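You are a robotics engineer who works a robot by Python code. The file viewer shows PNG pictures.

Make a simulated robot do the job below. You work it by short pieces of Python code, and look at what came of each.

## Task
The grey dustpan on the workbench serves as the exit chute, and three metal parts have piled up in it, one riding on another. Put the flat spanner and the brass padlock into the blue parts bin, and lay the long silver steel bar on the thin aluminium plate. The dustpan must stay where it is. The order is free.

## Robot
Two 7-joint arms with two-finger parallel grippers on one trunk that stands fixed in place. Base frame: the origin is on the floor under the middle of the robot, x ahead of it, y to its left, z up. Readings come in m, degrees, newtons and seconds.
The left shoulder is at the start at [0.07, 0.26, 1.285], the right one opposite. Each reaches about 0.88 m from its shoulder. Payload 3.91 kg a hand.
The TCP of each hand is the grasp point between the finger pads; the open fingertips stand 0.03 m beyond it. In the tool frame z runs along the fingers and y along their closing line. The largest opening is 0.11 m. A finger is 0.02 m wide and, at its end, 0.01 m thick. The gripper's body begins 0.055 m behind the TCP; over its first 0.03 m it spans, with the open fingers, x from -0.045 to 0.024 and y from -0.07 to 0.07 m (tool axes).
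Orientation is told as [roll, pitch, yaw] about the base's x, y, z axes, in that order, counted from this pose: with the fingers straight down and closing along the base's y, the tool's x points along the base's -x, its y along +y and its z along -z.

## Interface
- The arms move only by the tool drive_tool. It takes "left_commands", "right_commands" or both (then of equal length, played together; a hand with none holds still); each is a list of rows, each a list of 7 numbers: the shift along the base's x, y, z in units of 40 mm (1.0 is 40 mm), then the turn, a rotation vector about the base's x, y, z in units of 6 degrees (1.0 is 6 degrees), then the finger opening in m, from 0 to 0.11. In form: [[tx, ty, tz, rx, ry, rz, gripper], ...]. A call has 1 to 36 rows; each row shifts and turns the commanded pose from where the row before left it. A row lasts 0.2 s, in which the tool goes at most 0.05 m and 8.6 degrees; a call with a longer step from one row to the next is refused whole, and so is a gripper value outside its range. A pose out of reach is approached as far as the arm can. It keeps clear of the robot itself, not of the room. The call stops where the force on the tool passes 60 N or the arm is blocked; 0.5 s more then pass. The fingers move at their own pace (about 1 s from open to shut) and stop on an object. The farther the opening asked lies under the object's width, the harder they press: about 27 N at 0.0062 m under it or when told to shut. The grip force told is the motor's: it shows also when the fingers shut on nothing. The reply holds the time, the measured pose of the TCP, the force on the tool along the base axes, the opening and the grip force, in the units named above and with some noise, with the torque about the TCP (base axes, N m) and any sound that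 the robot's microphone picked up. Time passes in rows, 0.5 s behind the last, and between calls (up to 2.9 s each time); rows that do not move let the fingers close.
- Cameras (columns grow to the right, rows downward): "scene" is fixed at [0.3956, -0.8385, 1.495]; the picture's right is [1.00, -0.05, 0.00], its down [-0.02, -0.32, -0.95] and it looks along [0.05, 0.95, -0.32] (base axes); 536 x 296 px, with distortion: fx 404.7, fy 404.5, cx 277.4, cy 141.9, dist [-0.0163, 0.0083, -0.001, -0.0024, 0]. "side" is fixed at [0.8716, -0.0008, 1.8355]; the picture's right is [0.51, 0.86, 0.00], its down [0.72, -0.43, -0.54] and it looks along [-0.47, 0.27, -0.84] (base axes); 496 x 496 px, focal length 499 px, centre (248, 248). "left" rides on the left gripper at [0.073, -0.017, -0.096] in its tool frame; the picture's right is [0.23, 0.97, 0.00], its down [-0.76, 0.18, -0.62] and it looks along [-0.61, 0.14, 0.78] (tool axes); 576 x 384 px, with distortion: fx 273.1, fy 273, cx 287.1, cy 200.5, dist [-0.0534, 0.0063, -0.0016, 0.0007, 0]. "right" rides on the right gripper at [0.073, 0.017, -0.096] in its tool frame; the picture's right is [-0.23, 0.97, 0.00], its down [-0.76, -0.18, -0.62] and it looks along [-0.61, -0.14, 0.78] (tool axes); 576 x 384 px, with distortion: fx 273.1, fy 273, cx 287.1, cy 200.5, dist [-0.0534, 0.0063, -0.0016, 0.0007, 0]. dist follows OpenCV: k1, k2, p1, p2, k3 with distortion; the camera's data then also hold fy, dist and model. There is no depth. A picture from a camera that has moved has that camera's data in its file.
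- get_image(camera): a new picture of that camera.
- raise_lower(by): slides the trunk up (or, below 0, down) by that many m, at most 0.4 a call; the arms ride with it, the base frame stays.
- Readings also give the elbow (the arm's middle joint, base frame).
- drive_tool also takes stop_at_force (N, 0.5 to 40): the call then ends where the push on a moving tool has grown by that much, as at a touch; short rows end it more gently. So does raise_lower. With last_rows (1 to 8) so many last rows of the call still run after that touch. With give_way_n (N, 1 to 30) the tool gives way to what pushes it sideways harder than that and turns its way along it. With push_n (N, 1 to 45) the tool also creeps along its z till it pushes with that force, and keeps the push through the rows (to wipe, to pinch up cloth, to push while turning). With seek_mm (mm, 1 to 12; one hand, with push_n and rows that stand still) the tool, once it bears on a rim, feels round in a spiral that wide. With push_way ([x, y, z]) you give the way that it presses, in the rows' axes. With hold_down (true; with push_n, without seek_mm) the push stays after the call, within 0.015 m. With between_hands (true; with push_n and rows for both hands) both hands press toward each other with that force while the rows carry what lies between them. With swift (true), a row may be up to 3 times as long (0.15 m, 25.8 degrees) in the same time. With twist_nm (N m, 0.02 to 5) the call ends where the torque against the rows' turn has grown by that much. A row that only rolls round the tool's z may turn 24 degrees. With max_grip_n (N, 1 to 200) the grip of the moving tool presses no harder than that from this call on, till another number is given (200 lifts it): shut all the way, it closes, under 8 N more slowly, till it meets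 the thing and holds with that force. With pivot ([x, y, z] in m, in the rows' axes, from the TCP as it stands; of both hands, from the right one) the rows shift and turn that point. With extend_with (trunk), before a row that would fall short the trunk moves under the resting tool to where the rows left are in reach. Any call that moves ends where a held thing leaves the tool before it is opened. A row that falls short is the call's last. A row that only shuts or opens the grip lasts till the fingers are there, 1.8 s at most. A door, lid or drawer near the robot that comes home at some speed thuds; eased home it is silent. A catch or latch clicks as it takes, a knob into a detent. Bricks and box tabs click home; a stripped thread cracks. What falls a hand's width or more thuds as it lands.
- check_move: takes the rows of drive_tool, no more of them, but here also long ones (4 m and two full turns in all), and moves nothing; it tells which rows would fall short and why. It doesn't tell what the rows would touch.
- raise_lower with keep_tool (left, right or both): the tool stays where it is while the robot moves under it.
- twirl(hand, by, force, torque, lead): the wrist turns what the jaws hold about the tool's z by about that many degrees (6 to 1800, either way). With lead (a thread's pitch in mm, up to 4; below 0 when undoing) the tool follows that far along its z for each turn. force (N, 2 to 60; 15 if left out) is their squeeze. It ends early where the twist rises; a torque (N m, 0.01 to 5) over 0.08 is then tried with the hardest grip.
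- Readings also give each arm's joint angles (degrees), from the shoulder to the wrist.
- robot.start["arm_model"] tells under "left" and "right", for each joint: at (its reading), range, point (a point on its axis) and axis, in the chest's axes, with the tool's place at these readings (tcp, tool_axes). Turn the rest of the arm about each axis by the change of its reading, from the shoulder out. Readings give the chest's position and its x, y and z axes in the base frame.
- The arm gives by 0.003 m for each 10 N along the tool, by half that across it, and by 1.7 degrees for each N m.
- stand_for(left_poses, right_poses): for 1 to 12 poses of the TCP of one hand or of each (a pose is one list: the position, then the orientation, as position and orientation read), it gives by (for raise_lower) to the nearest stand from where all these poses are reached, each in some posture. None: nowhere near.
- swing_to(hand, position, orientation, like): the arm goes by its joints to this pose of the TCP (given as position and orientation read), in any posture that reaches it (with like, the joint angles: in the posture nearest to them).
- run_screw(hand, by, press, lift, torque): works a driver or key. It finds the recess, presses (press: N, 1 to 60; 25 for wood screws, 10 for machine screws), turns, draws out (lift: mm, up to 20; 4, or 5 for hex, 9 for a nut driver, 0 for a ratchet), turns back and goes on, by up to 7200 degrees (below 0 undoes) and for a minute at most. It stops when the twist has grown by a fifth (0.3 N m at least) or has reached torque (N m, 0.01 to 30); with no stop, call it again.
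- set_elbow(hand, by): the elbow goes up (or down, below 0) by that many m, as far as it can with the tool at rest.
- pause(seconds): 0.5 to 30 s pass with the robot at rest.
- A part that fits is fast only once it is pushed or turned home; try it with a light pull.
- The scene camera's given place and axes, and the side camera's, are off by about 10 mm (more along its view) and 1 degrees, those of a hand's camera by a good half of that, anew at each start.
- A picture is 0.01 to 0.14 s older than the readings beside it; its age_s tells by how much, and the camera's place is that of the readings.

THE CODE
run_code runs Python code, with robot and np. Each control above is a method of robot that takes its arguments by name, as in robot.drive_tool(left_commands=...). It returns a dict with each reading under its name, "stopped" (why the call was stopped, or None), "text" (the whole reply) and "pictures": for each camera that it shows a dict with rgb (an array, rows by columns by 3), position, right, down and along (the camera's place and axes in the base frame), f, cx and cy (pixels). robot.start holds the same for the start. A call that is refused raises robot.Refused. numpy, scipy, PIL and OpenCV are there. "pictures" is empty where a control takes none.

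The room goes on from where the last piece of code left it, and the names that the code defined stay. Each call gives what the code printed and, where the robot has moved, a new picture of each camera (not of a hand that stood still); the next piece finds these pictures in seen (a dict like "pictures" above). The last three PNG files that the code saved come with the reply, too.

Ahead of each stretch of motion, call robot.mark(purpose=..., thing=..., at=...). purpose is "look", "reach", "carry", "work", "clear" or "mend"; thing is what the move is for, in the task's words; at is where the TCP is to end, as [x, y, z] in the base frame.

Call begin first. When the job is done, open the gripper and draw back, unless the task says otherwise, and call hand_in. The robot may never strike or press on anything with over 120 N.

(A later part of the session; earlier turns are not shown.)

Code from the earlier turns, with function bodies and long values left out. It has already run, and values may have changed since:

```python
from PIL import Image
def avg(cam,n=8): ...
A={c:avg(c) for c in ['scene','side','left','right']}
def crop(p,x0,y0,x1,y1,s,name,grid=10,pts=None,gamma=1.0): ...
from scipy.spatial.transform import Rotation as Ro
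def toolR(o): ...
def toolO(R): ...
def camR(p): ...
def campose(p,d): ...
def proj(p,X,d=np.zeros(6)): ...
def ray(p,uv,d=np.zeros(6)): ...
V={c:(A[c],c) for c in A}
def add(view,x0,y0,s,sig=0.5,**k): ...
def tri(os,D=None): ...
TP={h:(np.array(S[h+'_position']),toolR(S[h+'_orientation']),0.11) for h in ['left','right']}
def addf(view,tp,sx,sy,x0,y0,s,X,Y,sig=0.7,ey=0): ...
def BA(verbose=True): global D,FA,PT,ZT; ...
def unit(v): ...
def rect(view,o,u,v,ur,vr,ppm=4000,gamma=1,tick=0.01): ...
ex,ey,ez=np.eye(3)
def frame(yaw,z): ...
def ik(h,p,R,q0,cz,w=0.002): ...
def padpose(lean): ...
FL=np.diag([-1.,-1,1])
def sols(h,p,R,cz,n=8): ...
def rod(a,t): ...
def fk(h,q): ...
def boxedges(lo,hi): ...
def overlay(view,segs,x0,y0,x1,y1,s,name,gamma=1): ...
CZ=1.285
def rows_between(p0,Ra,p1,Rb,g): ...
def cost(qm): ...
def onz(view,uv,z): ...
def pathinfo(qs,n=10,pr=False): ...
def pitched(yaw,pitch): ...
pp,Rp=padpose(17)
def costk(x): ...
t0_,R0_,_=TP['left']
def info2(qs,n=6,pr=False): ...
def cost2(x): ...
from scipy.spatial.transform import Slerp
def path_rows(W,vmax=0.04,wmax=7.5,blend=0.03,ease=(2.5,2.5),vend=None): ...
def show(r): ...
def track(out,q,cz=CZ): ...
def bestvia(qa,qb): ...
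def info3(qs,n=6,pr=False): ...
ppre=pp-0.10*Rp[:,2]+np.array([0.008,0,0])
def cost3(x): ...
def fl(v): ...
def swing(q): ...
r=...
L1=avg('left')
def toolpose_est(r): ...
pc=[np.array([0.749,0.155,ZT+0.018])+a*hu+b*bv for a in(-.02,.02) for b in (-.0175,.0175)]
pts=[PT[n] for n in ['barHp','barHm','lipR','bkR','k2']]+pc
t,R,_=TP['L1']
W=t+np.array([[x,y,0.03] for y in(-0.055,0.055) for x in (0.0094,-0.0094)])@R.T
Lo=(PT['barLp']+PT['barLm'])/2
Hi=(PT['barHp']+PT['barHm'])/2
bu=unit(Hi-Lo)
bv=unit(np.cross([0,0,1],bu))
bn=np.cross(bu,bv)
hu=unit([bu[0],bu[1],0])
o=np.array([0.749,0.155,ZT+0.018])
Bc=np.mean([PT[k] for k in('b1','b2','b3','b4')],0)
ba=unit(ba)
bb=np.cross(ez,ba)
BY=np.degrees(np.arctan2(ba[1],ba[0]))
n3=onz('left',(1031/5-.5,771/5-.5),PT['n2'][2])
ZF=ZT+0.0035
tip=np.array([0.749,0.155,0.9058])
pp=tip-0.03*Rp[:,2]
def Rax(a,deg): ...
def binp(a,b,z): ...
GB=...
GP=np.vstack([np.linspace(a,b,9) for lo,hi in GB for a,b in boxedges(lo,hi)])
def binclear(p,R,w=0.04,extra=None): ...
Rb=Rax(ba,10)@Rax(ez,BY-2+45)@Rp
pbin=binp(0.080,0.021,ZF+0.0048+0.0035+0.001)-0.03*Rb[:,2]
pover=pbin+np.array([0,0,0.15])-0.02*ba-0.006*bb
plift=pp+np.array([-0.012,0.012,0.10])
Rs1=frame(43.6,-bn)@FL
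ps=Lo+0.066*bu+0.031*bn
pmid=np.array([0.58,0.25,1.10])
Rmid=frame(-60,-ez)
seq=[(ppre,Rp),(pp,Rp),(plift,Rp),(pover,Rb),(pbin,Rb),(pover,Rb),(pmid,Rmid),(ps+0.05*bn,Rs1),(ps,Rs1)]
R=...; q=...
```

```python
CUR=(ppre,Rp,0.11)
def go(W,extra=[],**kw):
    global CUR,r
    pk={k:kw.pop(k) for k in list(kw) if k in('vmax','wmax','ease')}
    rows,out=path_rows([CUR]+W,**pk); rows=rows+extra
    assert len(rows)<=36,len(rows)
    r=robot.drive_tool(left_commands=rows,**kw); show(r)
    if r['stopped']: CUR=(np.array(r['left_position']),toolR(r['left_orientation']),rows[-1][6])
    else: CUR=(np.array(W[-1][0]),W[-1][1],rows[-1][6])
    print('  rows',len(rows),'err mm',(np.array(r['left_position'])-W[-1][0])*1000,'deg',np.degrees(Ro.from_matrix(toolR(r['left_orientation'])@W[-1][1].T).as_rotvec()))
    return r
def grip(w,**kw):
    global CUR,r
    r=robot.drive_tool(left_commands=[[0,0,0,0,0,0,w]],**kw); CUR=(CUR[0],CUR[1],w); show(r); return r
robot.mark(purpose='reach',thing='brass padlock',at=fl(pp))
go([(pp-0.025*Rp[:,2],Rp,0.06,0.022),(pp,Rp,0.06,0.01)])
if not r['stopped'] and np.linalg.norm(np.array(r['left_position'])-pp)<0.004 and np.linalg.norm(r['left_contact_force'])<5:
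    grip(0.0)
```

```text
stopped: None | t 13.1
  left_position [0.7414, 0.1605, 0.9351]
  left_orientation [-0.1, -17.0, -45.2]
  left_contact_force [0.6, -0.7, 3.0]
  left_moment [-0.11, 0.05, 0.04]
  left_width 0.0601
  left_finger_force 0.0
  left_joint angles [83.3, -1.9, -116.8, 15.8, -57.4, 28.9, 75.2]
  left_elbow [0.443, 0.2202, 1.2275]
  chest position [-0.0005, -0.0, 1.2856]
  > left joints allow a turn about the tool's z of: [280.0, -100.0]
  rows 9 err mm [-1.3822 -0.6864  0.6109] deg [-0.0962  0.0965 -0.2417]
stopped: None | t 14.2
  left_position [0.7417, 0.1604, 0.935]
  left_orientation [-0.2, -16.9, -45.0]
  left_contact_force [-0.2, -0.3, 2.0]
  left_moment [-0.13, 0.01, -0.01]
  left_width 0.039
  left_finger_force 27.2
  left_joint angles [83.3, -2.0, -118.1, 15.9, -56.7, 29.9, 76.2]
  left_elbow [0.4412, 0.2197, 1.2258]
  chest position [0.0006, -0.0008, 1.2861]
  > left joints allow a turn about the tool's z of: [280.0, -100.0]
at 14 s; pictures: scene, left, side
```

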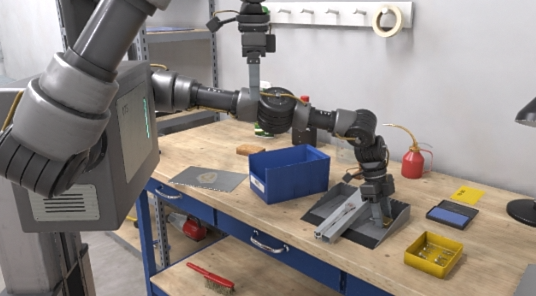

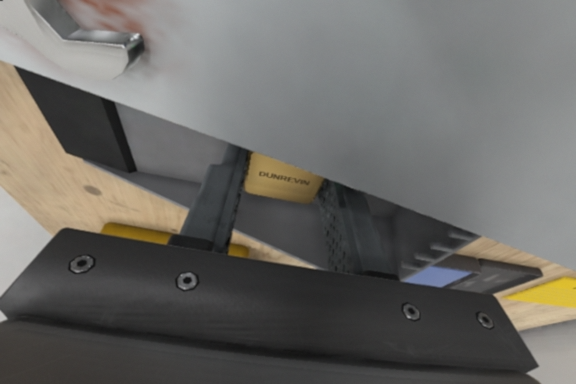

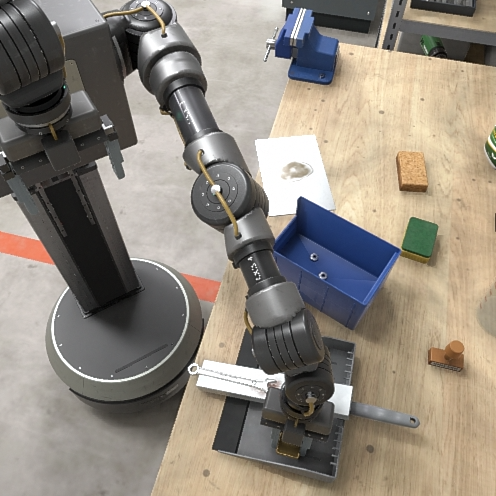

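```python
V['L2']=(avg('left',4),'left')
pbin=binp(0.076,0.020,ZF+0.0048+0.0035+0.001)-0.03*Rb[:,2]
pover=pbin+np.array([0,0,0.145])-0.02*ba-0.008*bb
print(pbin,[binclear(pbin+(pover-pbin)*s,Rb,0.055) for s in np.linspace(0,1,8)])
plift=pp+np.array([0,0,0.10])
W=[(pp+[0,0,0.015],Rp,0,0.015),(plift,Rp,0,0.03),(np.array([0.68,0.28,1.10]),Slerp([0,1],Ro.from_matrix([Rp,Rb]))(0.42).as_matrix(),0),(pover,Rb,0)]
rows,out=path_rows([CUR]+W); lock=np.vstack([np.linspace(a,b,5) for a,b in boxedges([-.02,-.02,.015],[.042,.02,.04])])
print([binclear(p,R,0.04,lock) for p,R,g in out][-9:])
tx=robot.check_move(left_commands=rows)['text']; print(tx)
if tx.startswith('every'):
    robot.mark(purpose='carry',thing='brass padlock',at=fl(pbin))
    go(W)
```

```text
[0.5501 0.4478 0.939 ] [np.float64(0.0073), np.float64(0.0084), np.float64(0.0115), np.float64(0.0126), np.float64(0.0138), np.float64(0.0149), np.float64(0.0227), np.float64(0.0406)]
[np.float64(0.1207), np.float64(0.0888), np.float64(0.0575), np.float64(0.0296), np.float64(0.0198), np.float64(0.0171), np.float64(0.0325), np.float64(0.0346), np.float64(0.0356)]
every row is in reach
stopped: None | t 17.9
  left_position [0.5361, 0.4311, 1.0832]
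  left_orientation [10.5, -16.1, 18.9]
  left_contact_force [0.7, 0.1, -1.5]
  left_moment [0.0, 0.0, -0.01]
  left_width 0.039
  left_finger_force 27.1
  left_joint angles [119.2, 46.5, -126.7, 106.1, -76.5, -3.4, 165.6]
  left_elbow [0.3233, 0.5163, 1.4033]
  chest position [0.0004, -0.0007, 1.2835]
  > left joints allow a turn about the tool's z of: [340.0, 0.0]
  rows 16 err mm [ 1.0742 -1.2523 -0.7824] deg [-0.0606  0.2832  0.0002]
at 18 s; pictures: scene, left, side
```

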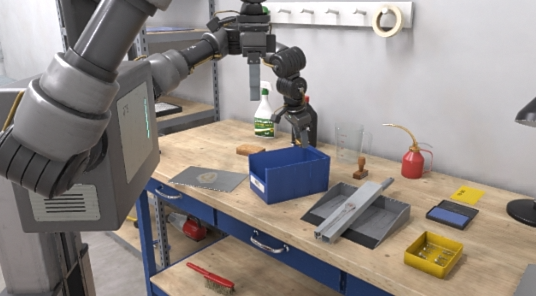

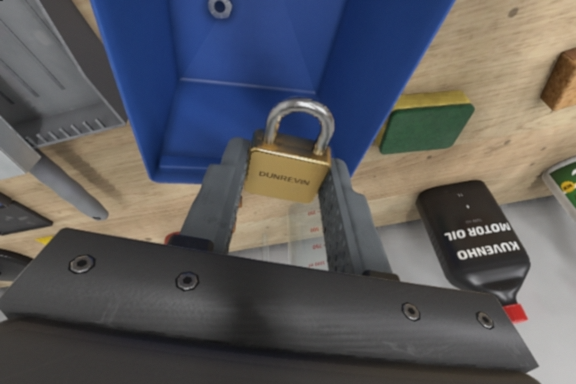

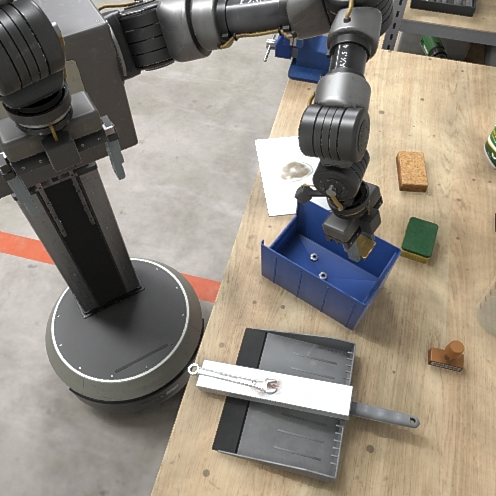

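```python
V['L3']=(avg('left',6),'left')
segs=[(PT[a],PT[b]) for a,b in (('b3','b4'),)]+[(binp(0,s*.0728,Bc[2]),binp(.115,s*.0728,Bc[2])) for s in(-1,1)]+[(binp(.111,-.069,ZF),binp(.111,.069,ZF))]+[(binp(0,s*.069,ZF),binp(.111,s*.069,ZF)) for s in(-1,1)]+[(n3-.002*ba,n3+.002*ba),(n3-.002*bb,n3+.002*bb)]
overlay('L3',segs,60,0,480,240,3,'a.png',gamma=0.8)
Image.fromarray(np.vstack([rect(v,Lo+h*bn,bu,bv,(0.09,0.17),(-0.03,0.02),ppm=8000,gamma=(3 if v=='side' else 1)) for v,h in [('side',0.0055),('L1',0.0055),('L2',0.0055)]])).save('b.png')
```

```text
at 18 s; pictures: a.png, b.png
```

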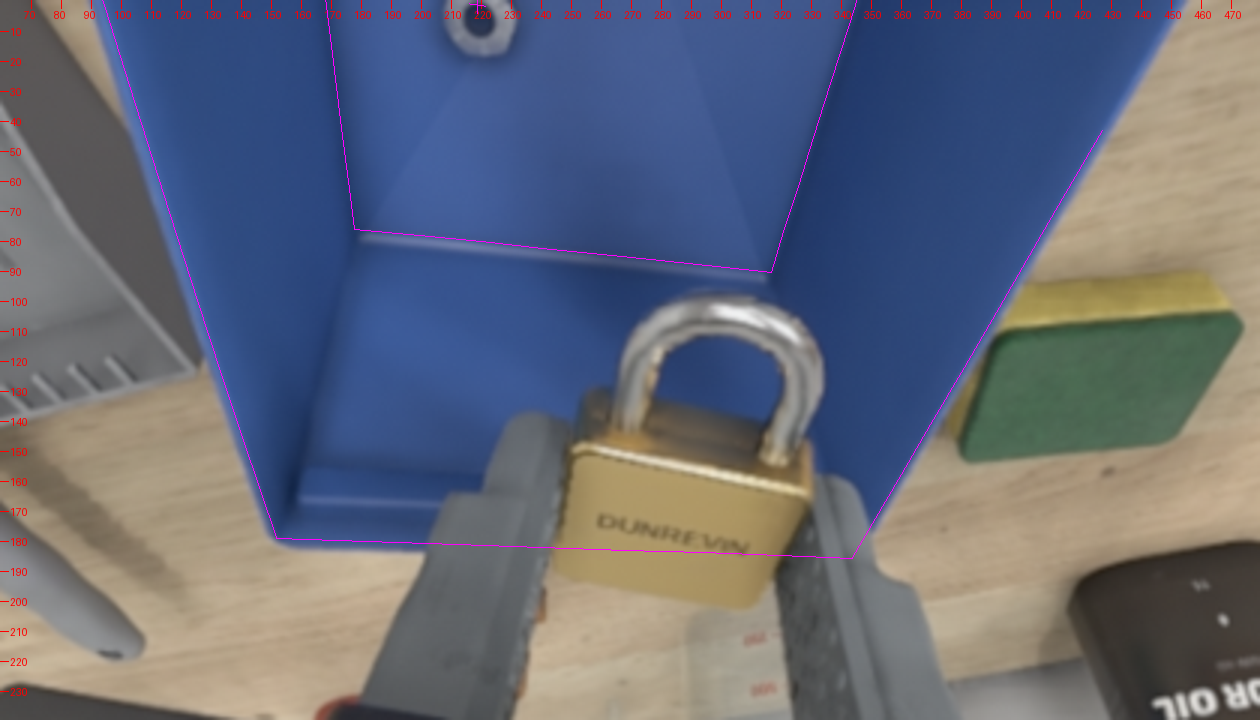

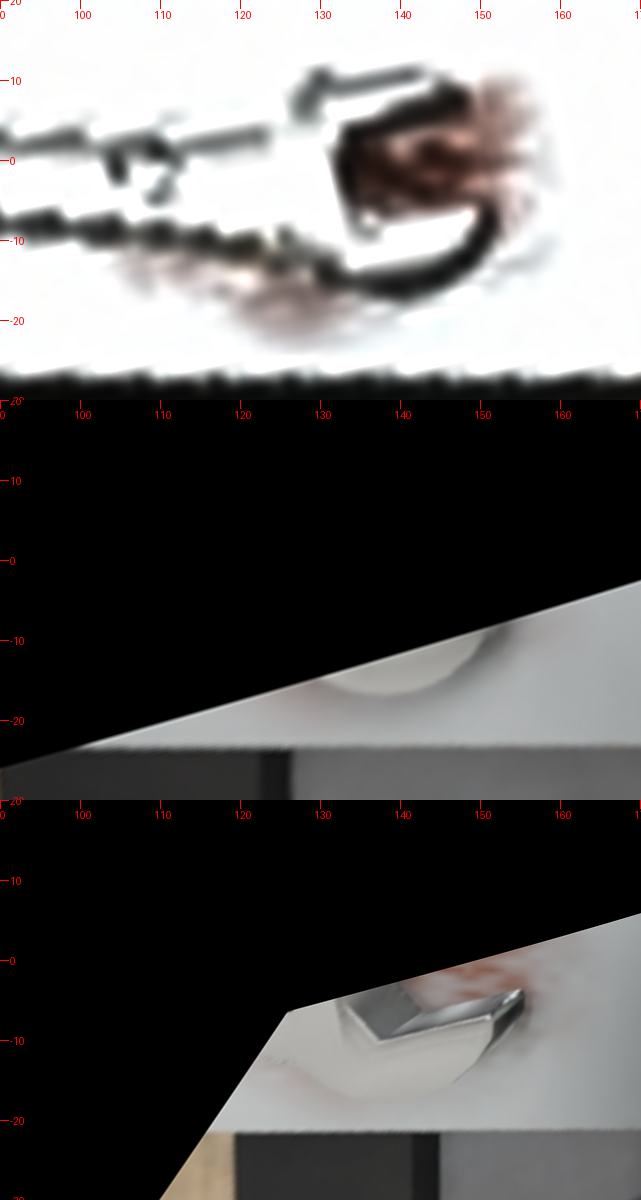

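```python
go([(pbin+(pover-pbin)*0.14,Rb,0,0.028),(pbin,Rb,0,0.008)])
if not r['stopped'] and np.linalg.norm(np.array(r['left_position'])-pbin)<0.004 and np.linalg.norm(r['left_contact_force'])<8:
    robot.mark(purpose='clear',thing='brass padlock',at=fl(pover))
    grip(0.052)
```

```text
stopped: None | t 20.1
  left_position [0.5496, 0.4477, 0.9396]
  left_orientation [10.2, -16.6, 19.1]
  left_contact_force [1.4, 0.3, 2.1]
  left_moment [-0.1, -0.07, 0.02]
  left_width 0.039
  left_finger_force 26.9
  left_joint angles [97.1, 47.4, -122.4, 95.6, -65.6, -16.9, 158.3]
  left_elbow [0.348, 0.5224, 1.2998]
  chest position [-0.0004, -0.0001, 1.2837]
  > left joints allow a turn about the tool's z of: [330.0, -10.0]
  rows 10 err mm [-0.4668 -0.0721  0.6176] deg [-0.1703 -0.2833  0.1151]
stopped: None | t 21.3
  left_position [0.5494, 0.4477, 0.9412]
  left_orientation [10.0, -16.6, 19.1]
  left_contact_force [0.0, -0.9, 3.6]
  left_moment [-0.05, -0.02, 0.02]
  left_width 0.0523
  left_finger_force 0.1
  left_joint angles [97.2, 47.6, -122.2, 95.6, -65.6, -16.8, 158.2]
  left_elbow [0.3454, 0.5207, 1.2999]
  chest position [-0.0005, -0.0003, 1.2837]
  > left joints allow a turn about the tool's z of: [330.0, -10.0]
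at 21 s; pictures: scene, left, side
```

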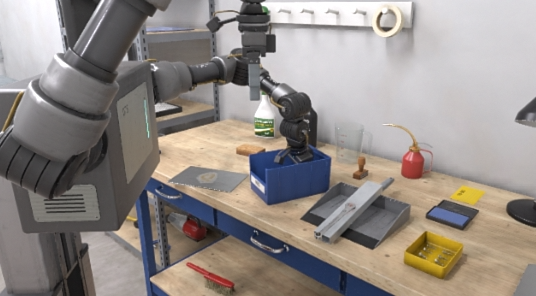

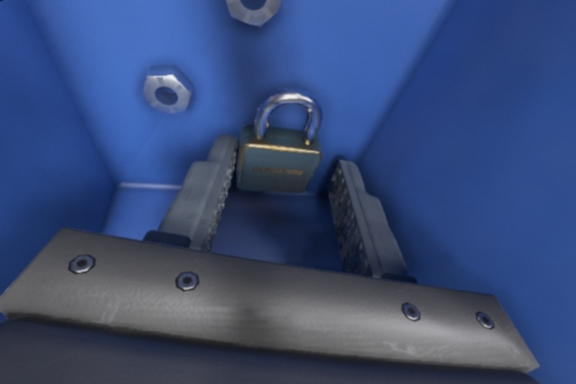

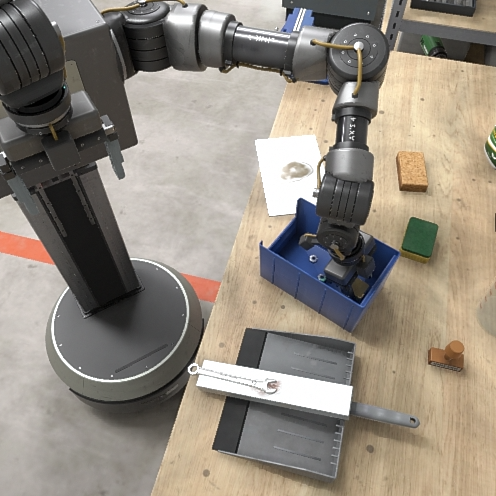

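```python
V['L4']=(avg('left',4),'left')
US=0.072
Rs1=frame(43.5,-bn)@FL; ps=Lo+US*bu-0.0015*bv+0.031*bn
spre=ps+0.035*bn
def chain(Ra,Rb_,s): return Slerp([0,1],Ro.from_matrix([Ra,Rb_]))(s).as_matrix()
print(np.degrees(Ro.from_matrix(Rs1@Rb.T).as_rotvec()))
W=[(pbin+(pover-pbin)*0.12-0.001*bb,Rb,0.052,0.015),(pover-0.003*bb,Rb,0.05,0.035),(np.array([0.575,0.21,1.075]),chain(Rb,Rs1,0.78),0.035),(spre,Rs1,0.03,0.03)]
rows,out=path_rows([CUR]+W,wmax=8.3); print(len(rows),[float(binclear(p,R,g)) for p,R,g in out])
tx=robot.check_move(left_commands=rows+[rows_between(spre,Rs1,ps,Rs1,0.03)])['text']; print(tx)
if tx.startswith('every'):
    robot.mark(purpose='reach',thing='flat spanner',at=fl(ps))
    go(W,wmax=8.3)
```

```text
[  25.1125   32.7414 -151.1775]
27 [0.0073, 0.0076, 0.0086, 0.0132, 0.0166, 0.0193, 0.0313, 0.0386, 0.0307, 0.0233, 0.0194, 0.019, 0.0221, 0.0269, 0.0337, 0.0431, 0.0544, 0.064, 0.074, 0.0844, 0.0953, 0.1075, 0.1224, 0.1414, 0.153, 0.1663, 0.1762, 0.1801]
every row is in reach
stopped: None | t 27.3
  left_position [0.5959, 0.1182, 1.0008]
  left_orientation [-0.4, 11.4, -136.3]
  left_contact_force [0.3, -0.2, -0.1]
  left_moment [0.0, 0.01, -0.02]
  left_width 0.0305
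  left_finger_force 0.1
  left_joint angles [105.7, 3.1, -126.3, 81.8, -63.4, 10.9, 31.7]
  left_elbow [0.4393, 0.2528, 1.3662]
  chest position [-0.0004, -0.0001, 1.2835]
  > left joints allow a turn about the tool's z of: [210.0, -150.0]
  rows 27 err mm [-1.1076 -0.281  -0.0596] deg [-0.0268  0.1709  0.22  ]
at 27 s; pictures: scene, left, side
```

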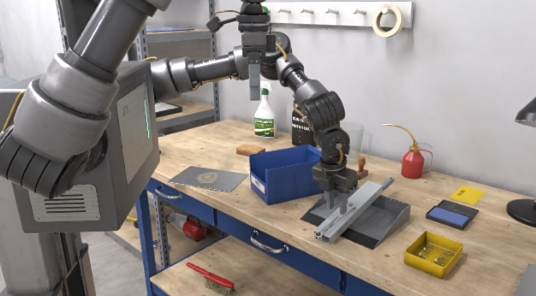

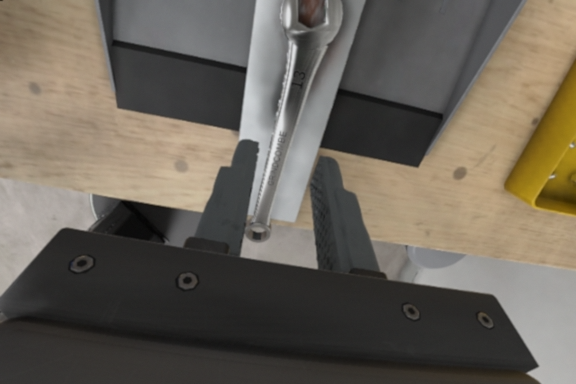

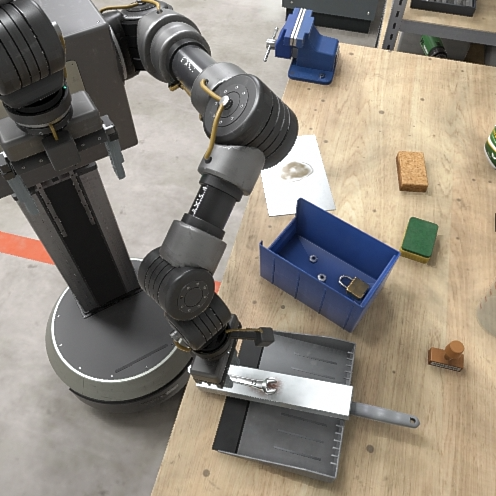

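```python
V['L5']=(avg('left',6),'left'); V['side2']=(avg('side'),'side')
L5=V['L5'][0]; print(Rs1.T@(L5['position']-spre))
Image.fromarray(np.vstack([rect(v,Lo+h*bn,bu,bv,(-0.04,0.17),(-0.035,0.035),ppm=6000,gamma=(3 if v[0]=='s' else 1)) for v,h in [('L5',0.0),('L5',0.004),('side',0.004)]])).save('a.png')
Image.fromarray(np.vstack([np.hstack([rect(v,np.r_[Bc[:2],z],ba,bb,(-0.14,0.14),(-0.09,0.09),ppm=2500,gamma=0.6,tick=0.02) for v in vs]) for z,vs in ((Bc[2],['side','side2']),(0.9097,['L4','side2']))])).save('b.png')
crop(L5,200,0,380,260,5,'c.png',pts=proj(L5,np.array([PT['barLp'],PT['barLm'],ps-0.031*bn]),D['left']))
for n,uv in (('lipL',(117,107)),('lipR',(420,167)),('k1',(181,165)),('k2',(460,173))): print(n,proj(L5,PT[n],D['left']),uv)
```

```text
[ 0.0749 -0.0153 -0.0973]
lipL [[118.7362 110.4433]] (117, 107)
lipR [[416.0927 169.9236]] (420, 167)
k1 [[182.0358 169.4583]] (181, 165)
k2 [[458.1209 176.6965]] (460, 173)
at 27 s; pictures: a.png, b.png, c.png
```

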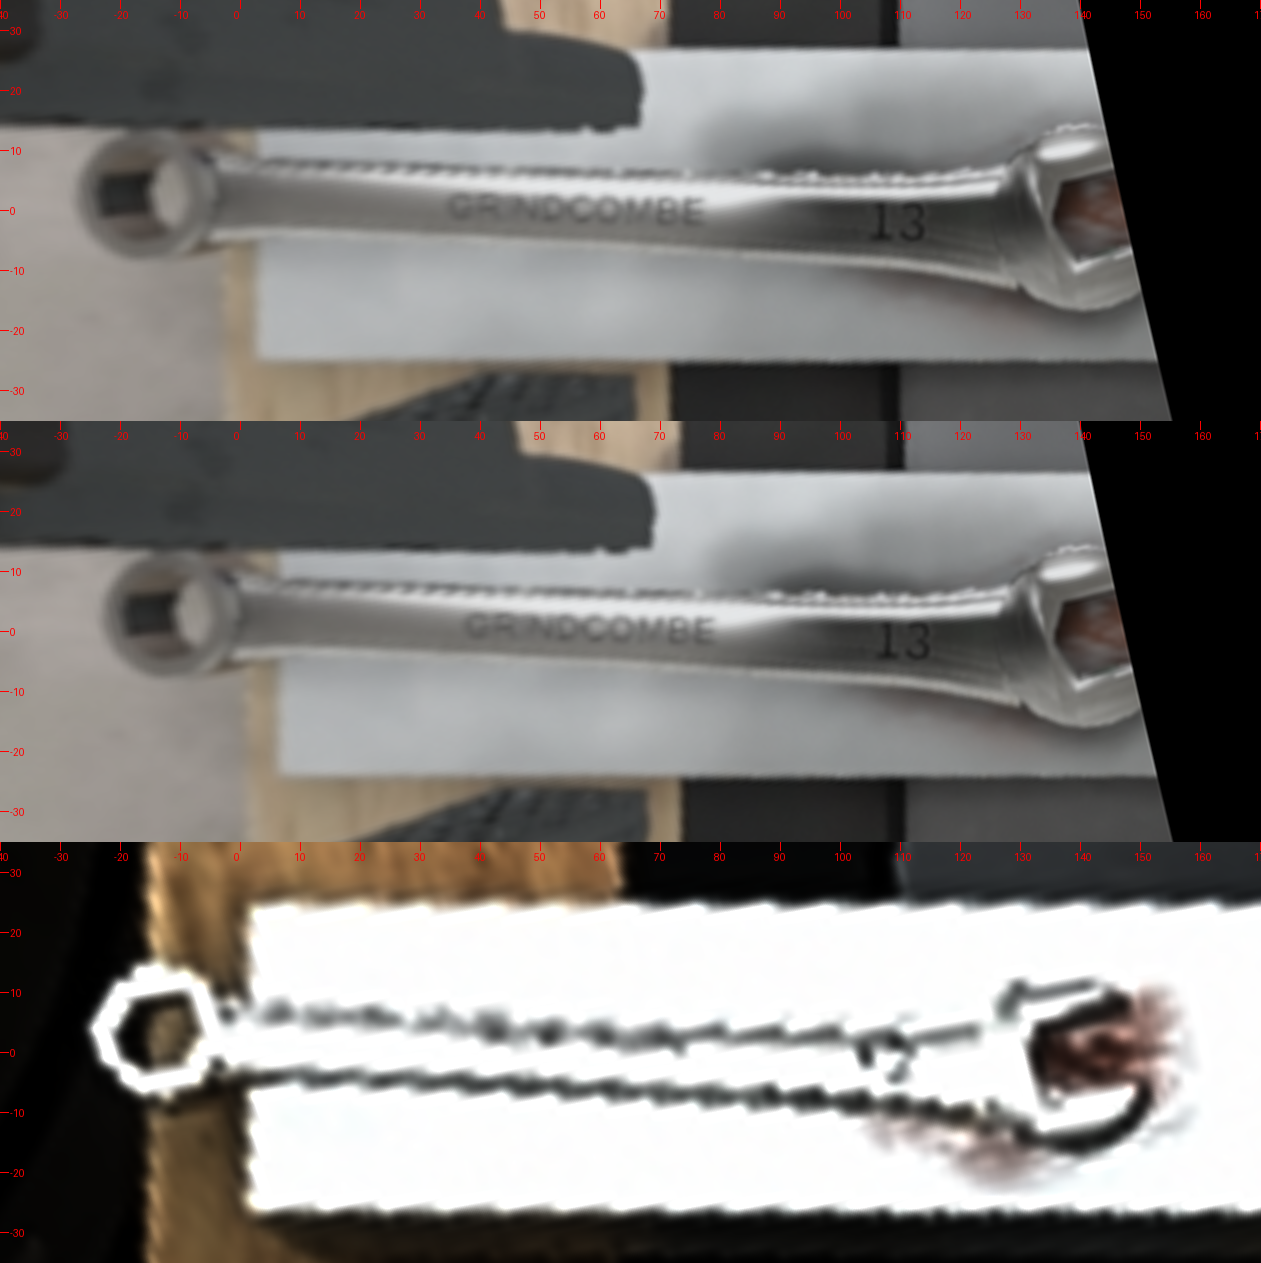

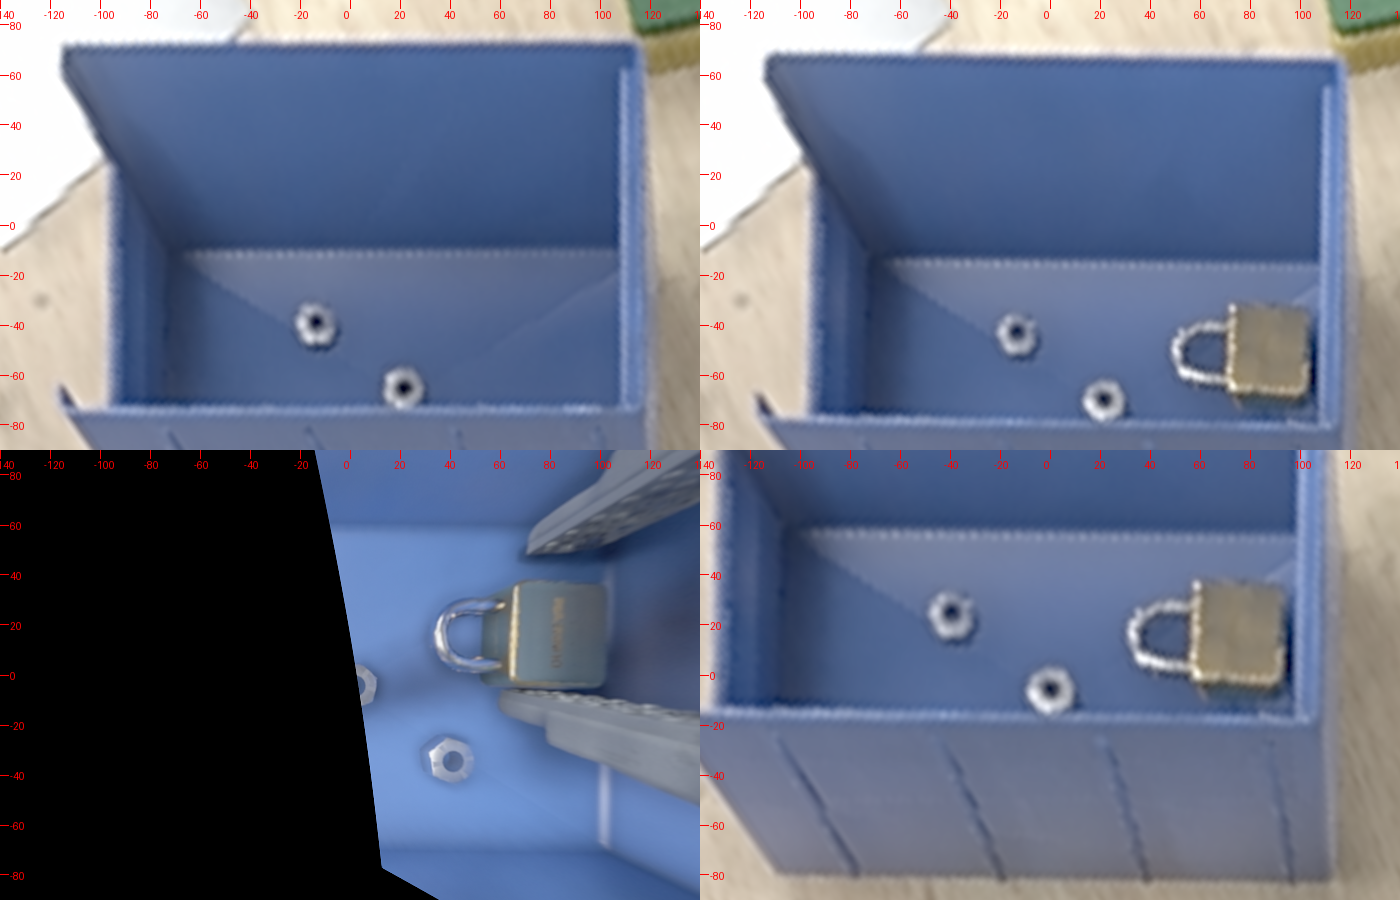

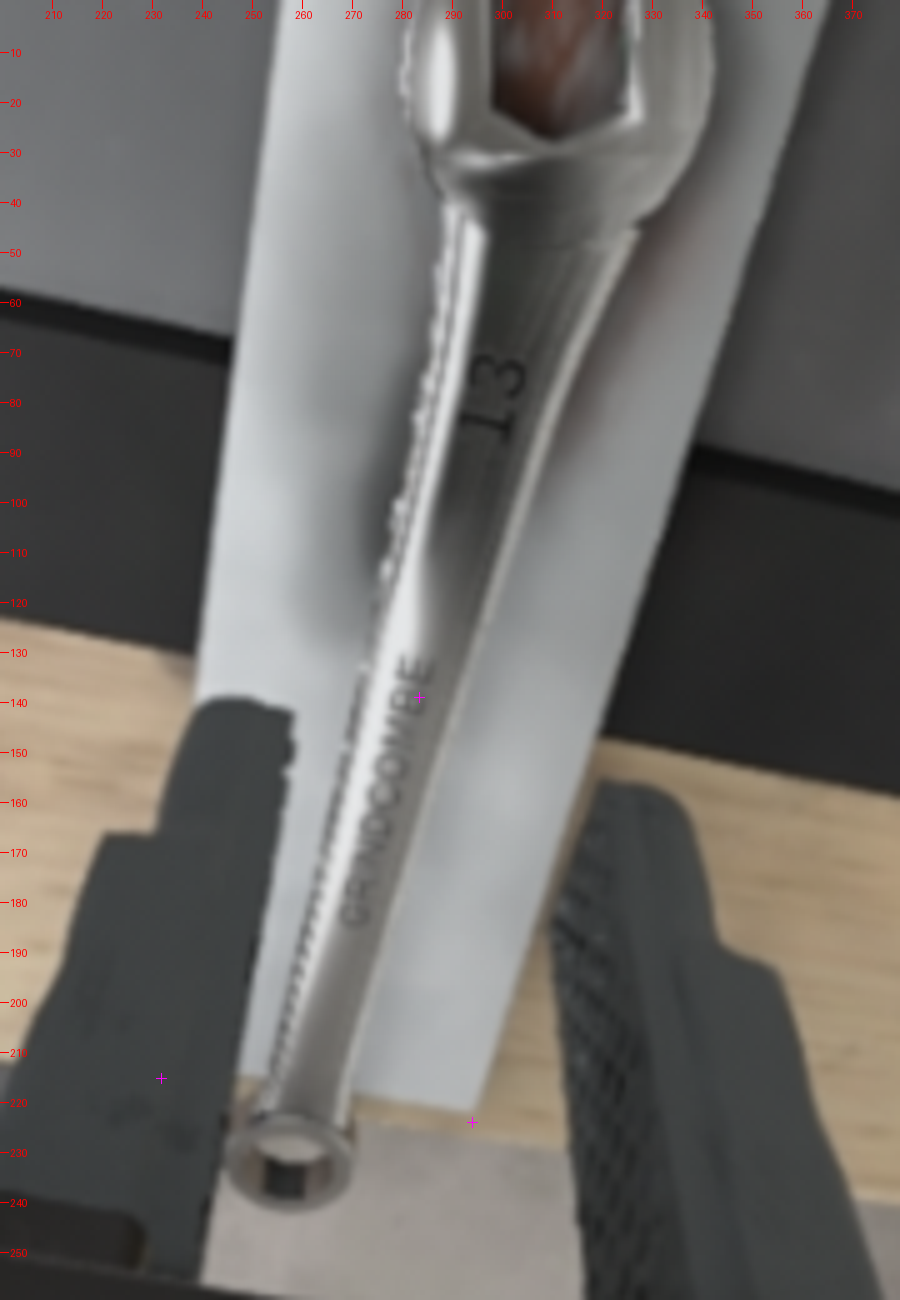

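```python
steps=[0.005]*5+[0.003,0.002]+[0.001]*9
rows=[fl(np.r_[-bn*s/0.04,0,0,0,0.03]) for s in steps]
r=robot.drive_tool(left_commands=rows,stop_at_force=2.0); show(r)
pn=np.array(r['left_position']); print('u,v,n',(pn-Lo)@bu,(pn-Lo)@bv,(pn-Lo)@bn, 'fk n',(toolpose_est(r)[0]-Lo)@bn)
```

```text
stopped: stopped in row 12 (left hand): the force on the tool changed by as much as was asked; the commanded pose now lies on the row's line, as far along as the tool got | t 30.2
  left_position [0.6024, 0.1231, 0.9691]
  left_orientation [-0.4, 11.3, -136.2]
  left_contact_force [-0.6, -0.5, 0.6]
  left_moment [0.0, -0.02, -0.03]
  left_width 0.0305
  left_finger_force 0.0
  left_joint angles [102.0, 3.0, -127.7, 79.2, -61.6, 8.7, 30.2]
  left_elbow [0.4443, 0.2567, 1.3418]
  chest position [-0.0004, -0.0003, 1.2835]
  > left joints allow a turn about the tool's z of: [210.0, -150.0]
  > stopped in row 12 (left hand): the force on the tool changed by as much as was asked; the commanded pose now lies on the row's line, as far along as the tool got
u,v,n 0.07257904692213471 -0.002046488102654371 0.033466133936491685 fk n 0.03339075041773462
at 30 s; pictures: scene, left, side
```

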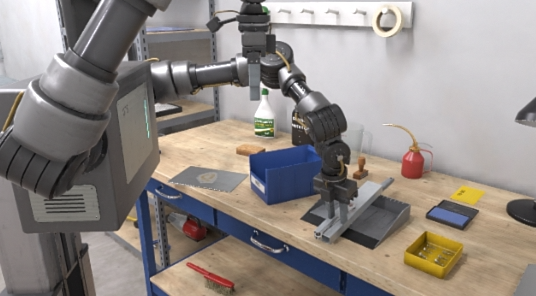

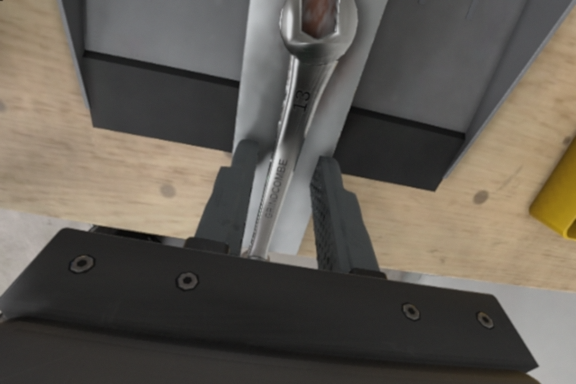

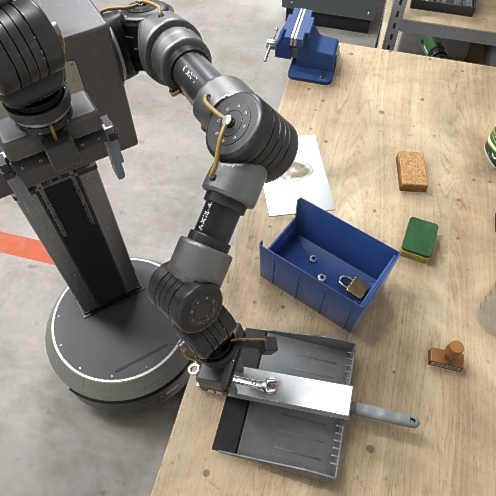

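```python
L6=avg('left',8); V['L6']=(L6,'left')
pt=spre-bn*(0.066-0.0332); CUR=(pt,Rs1,0.03)
Rcam=Ro.from_matrix([Rp.T@camR(L1),R0_.T@camR(A['left']),Rs1.T@camR(L5),Rs1.T@camR(L6),Rb.T@camR(V['L3'][0]),Rp.T@camR(V['L2'][0])]).mean().as_matrix()
tcam=np.array([0.0719,-0.0158,-0.0988]); Rcam0=R0_.T@camR(A['left'])
def nominal(p,t,R):
    p=dict(p); p['position']=t+R@tcam; M=R@Rcam0; p['right'],p['down'],p['along']=M.T; return p
V['L6n']=(nominal(L6,pt,Rs1),'left')
Image.fromarray(rect('L6n',pt-0.03*bn,Rs1[:,0],-Rs1[:,1],(-0.05,0.08),(-0.035,0.035),ppm=10000,tick=0.005,gamma=0.8)).save('a.png')
print(Rs1.T@(L6['position']-pt))
crop(avg('scene'),305,180,375,250,14,'b.png')
```

```text
[ 0.0751 -0.016  -0.0962]
at 30 s; pictures: a.png, b.png
```

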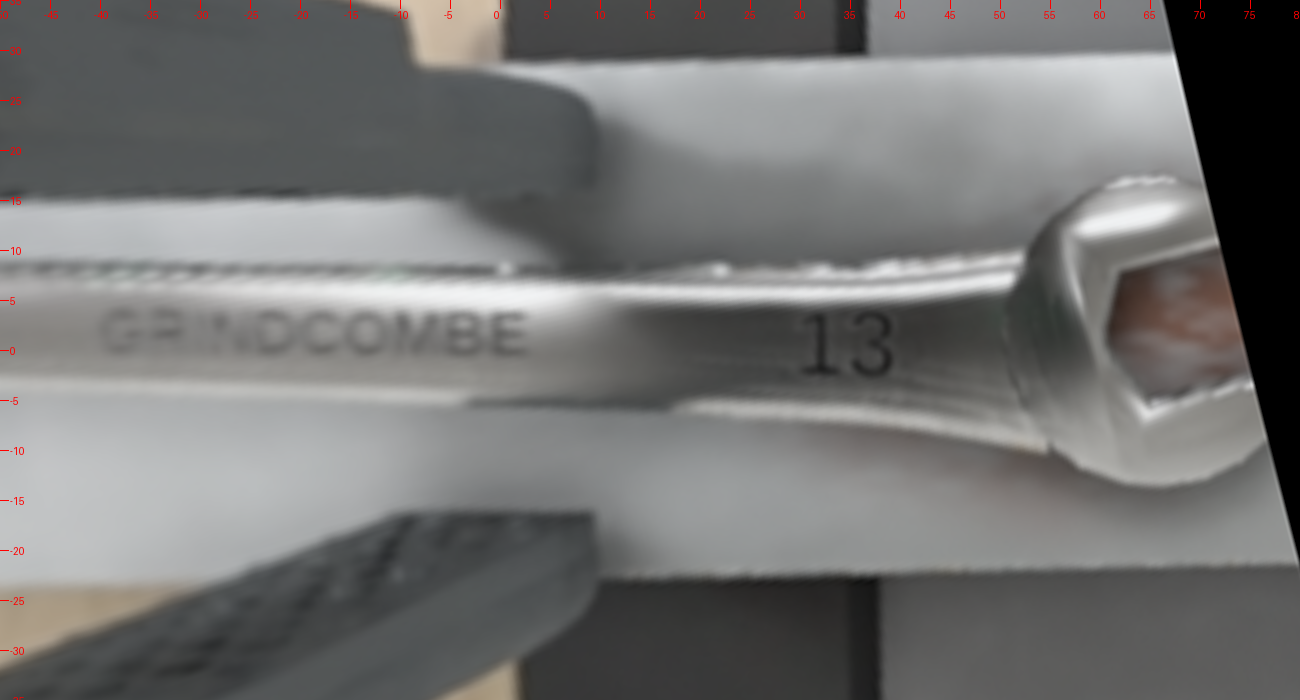

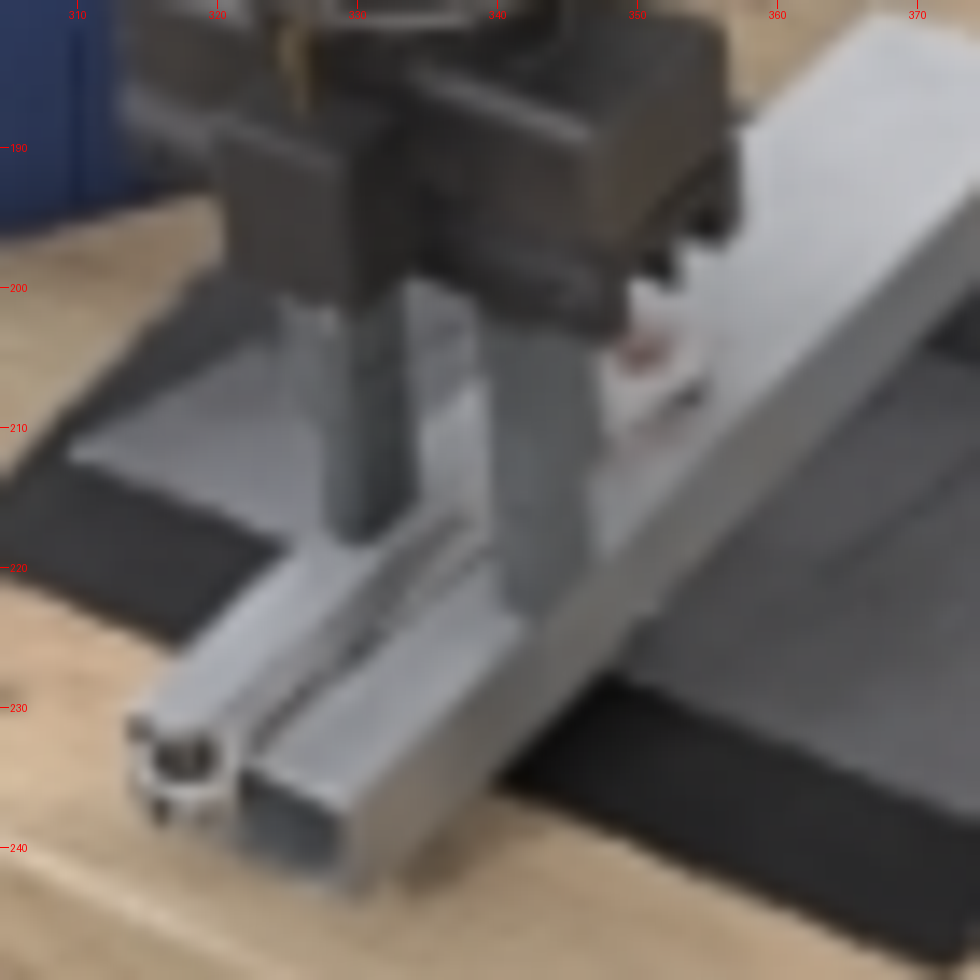

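```python
sh=0.0012*bv
r=robot.drive_tool(left_commands=[fl(np.r_[sh/0.04,0,0,0,0.0])]+[[0,0,0,0,0,0,0.0]]*3); show(r)
CUR=(pt+sh,Rs1,0.0); pn=np.array(r['left_position']); print('u,v,n',(pn-Lo)@bu,(pn-Lo)@bv,(pn-Lo)@bn)
```

```text
stopped: None | t 31.1
  left_position [0.6018, 0.1249, 0.9685]
  left_orientation [-0.4, 11.2, -136.2]
  left_contact_force [-0.2, -0.3, -0.4]
  left_moment [-0.03, 0.0, 0.01]
  left_width 0.0133
  left_finger_force 27.4
  left_joint angles [102.1, 3.3, -127.5, 79.8, -61.7, 8.5, 30.4]
  left_elbow [0.4436, 0.2549, 1.3451]
  chest position [-0.0003, -0.0003, 1.2835]
  > left joints allow a turn about the tool's z of: [210.0, -150.0]
u,v,n 0.07329021573257248 -0.00034938313263159444 0.03270845745950135
at 31 s; pictures: scene, left, side
```

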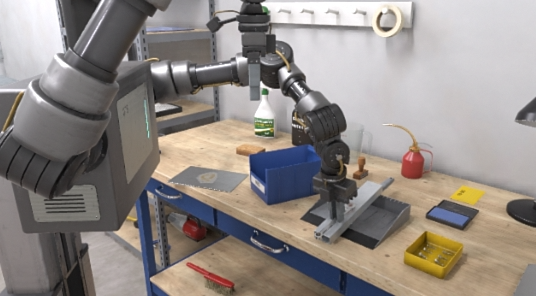

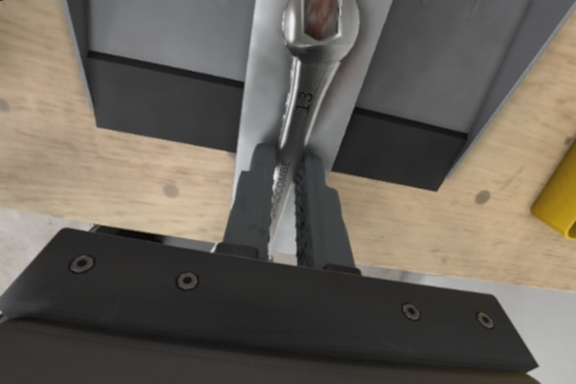

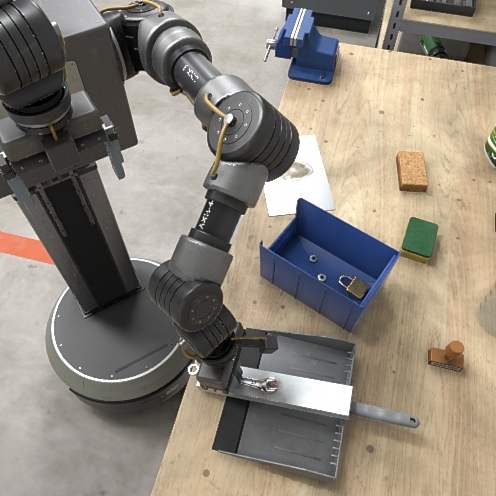

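```python
ZF=0.904
tipb=binp(-0.003,-0.038,ZF+0.008)
Bc0,ba0,bb0=Bc.copy(),ba.copy(),bb.copy()
Bc=Bc+0.0005*ba-0.0055*bb; ba=Rax(ez,-0.5)@ba; bb=np.cross(ez,ba); BY-=0.5
Rsb=Rax(ba,-16)@pitched(BY,3)@FL
psb=tipb-0.03*Rsb[:,2]
span=np.vstack([np.linspace(a,b,15) for a,b in boxedges([-.098,-.015,.018],[.081,.015,.032])])
sover=psb+np.array([0,0,0.14])+0.02*bb+0.006*ba
print(Rsb[:,2]@ba,Rsb[:,2]@bb,psb,[float(binclear(psb+(sover-psb)*s,Rsb,0.02,span)) for s in np.linspace(0,1,10)],binclear(psb,Rsb,0.02))
p0=CUR[0]
W=[(p0+0.012*bn,Rs1,0,0.01),(p0+0.02*bn+[-0.008,0.02,0.075],Rs1,0,0.025),(np.array([0.555,0.23,1.095]),chain(Rs1,Rsb,0.45),0,0.03),(sover,Rsb,0,0.03)]
rows,out=path_rows([CUR]+W); print(len(rows),[float(binclear(p,R,0.02,span)) for p,R,g in out])
tx=robot.check_move(left_commands=rows+[rows_between(sover,Rsb,psb,Rsb,0)])['text']; print(tx)
if tx.startswith('every') and min(binclear(p,R,0.02,span) for p,R,g in out)>0.012 and binclear(psb,Rsb,0.02,span)>0.005:
    robot.mark(purpose='carry',thing='flat spanner',at=fl(psb))
    go(W)
```

```text
0.05233595624294386 -0.2752596044005108 [0.5027 0.3775 0.9408] [0.0063, 0.007, 0.0076, 0.0083, 0.0092, 0.012, 0.0202, 0.0196, 0.0223, 0.0329] 0.0076
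17 [0.1676, 0.1678, 0.1679, 0.1673, 0.1676, 0.1643, 0.1546, 0.1399, 0.1203, 0.1009, 0.081, 0.0593, 0.0389, 0.0243, 0.0242, 0.0313, 0.0337, 0.0329]
every row is in reach
stopped: None | t 34.9
  left_position [0.5017, 0.3984, 1.0818]
  left_orientation [15.9, 2.7, -155.9]
  left_contact_force [0.5, 0.1, -0.8]
  left_moment [-0.01, -0.01, 0.01]
  left_width 0.0133
  left_finger_force 27.0
  left_joint angles [119.7, 61.4, -122.3, 108.6, -64.0, 14.0, -18.5]
  left_elbow [0.2573, 0.5808, 1.3694]
  chest position [-0.0003, -0.0001, 1.2839]
  > left joints allow a turn about the tool's z of: [150.0, -190.0]
  rows 17 err mm [1.3986 0.1267 1.0017] deg [ 0.0349  0.217  -0.1329]
at 35 s; pictures: scene, left, side
```

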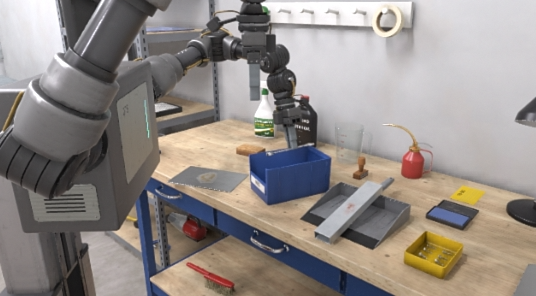

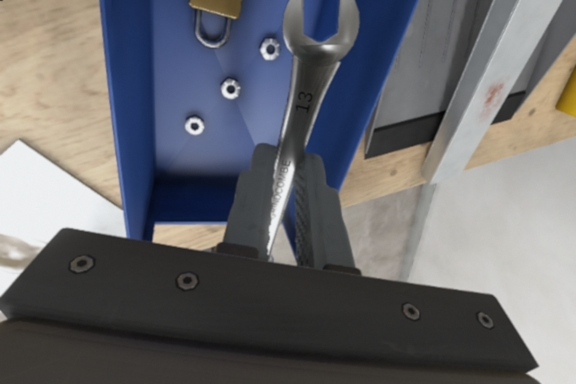

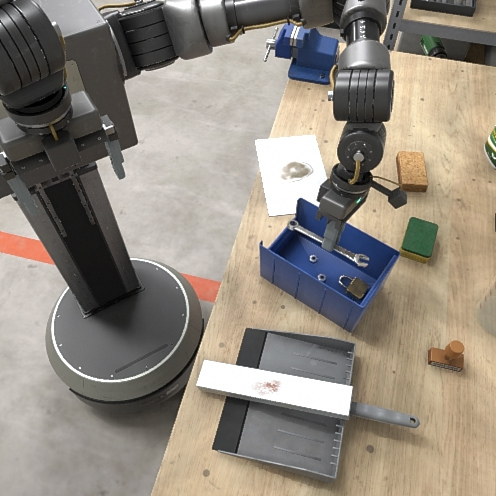

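```python
V['L7']=(avg('left',6),'left'); V['side3']=(avg('side'),'side'); V['scene3']=(avg('scene'),'scene')
sp_seg=[(psb+Rsb@a,psb+Rsb@b) for a,b in boxedges([-.097,-.007,.029],[.08,.007,.03])]
segs=[(binp(-.115,s*.0728,Bc[2]),binp(.05,s*.0728,Bc[2])) for s in(-1,1)]+[(binp(-.111,-.069,ZF),binp(-.111,.069,ZF))]+[(binp(-.111,s*.069,ZF),binp(.08,s*.069,ZF)) for s in(-1,1)]+[(binp(-.108,-.069,Bc[2]-.05),binp(-.108,.069,Bc[2]-.05))]
overlay('L7',segs+sp_seg,80,0,420,260,4,'a.png',gamma=0.7)
overlay('side3',[(sover+Rsb@a,sover+Rsb@b) for a,b in boxedges([-.097,-.007,.029],[.08,.007,.03])]+segs,250,190,410,330,7,'b.png',gamma=0.7)
```

```text
at 35 s; pictures: a.png, b.png
```

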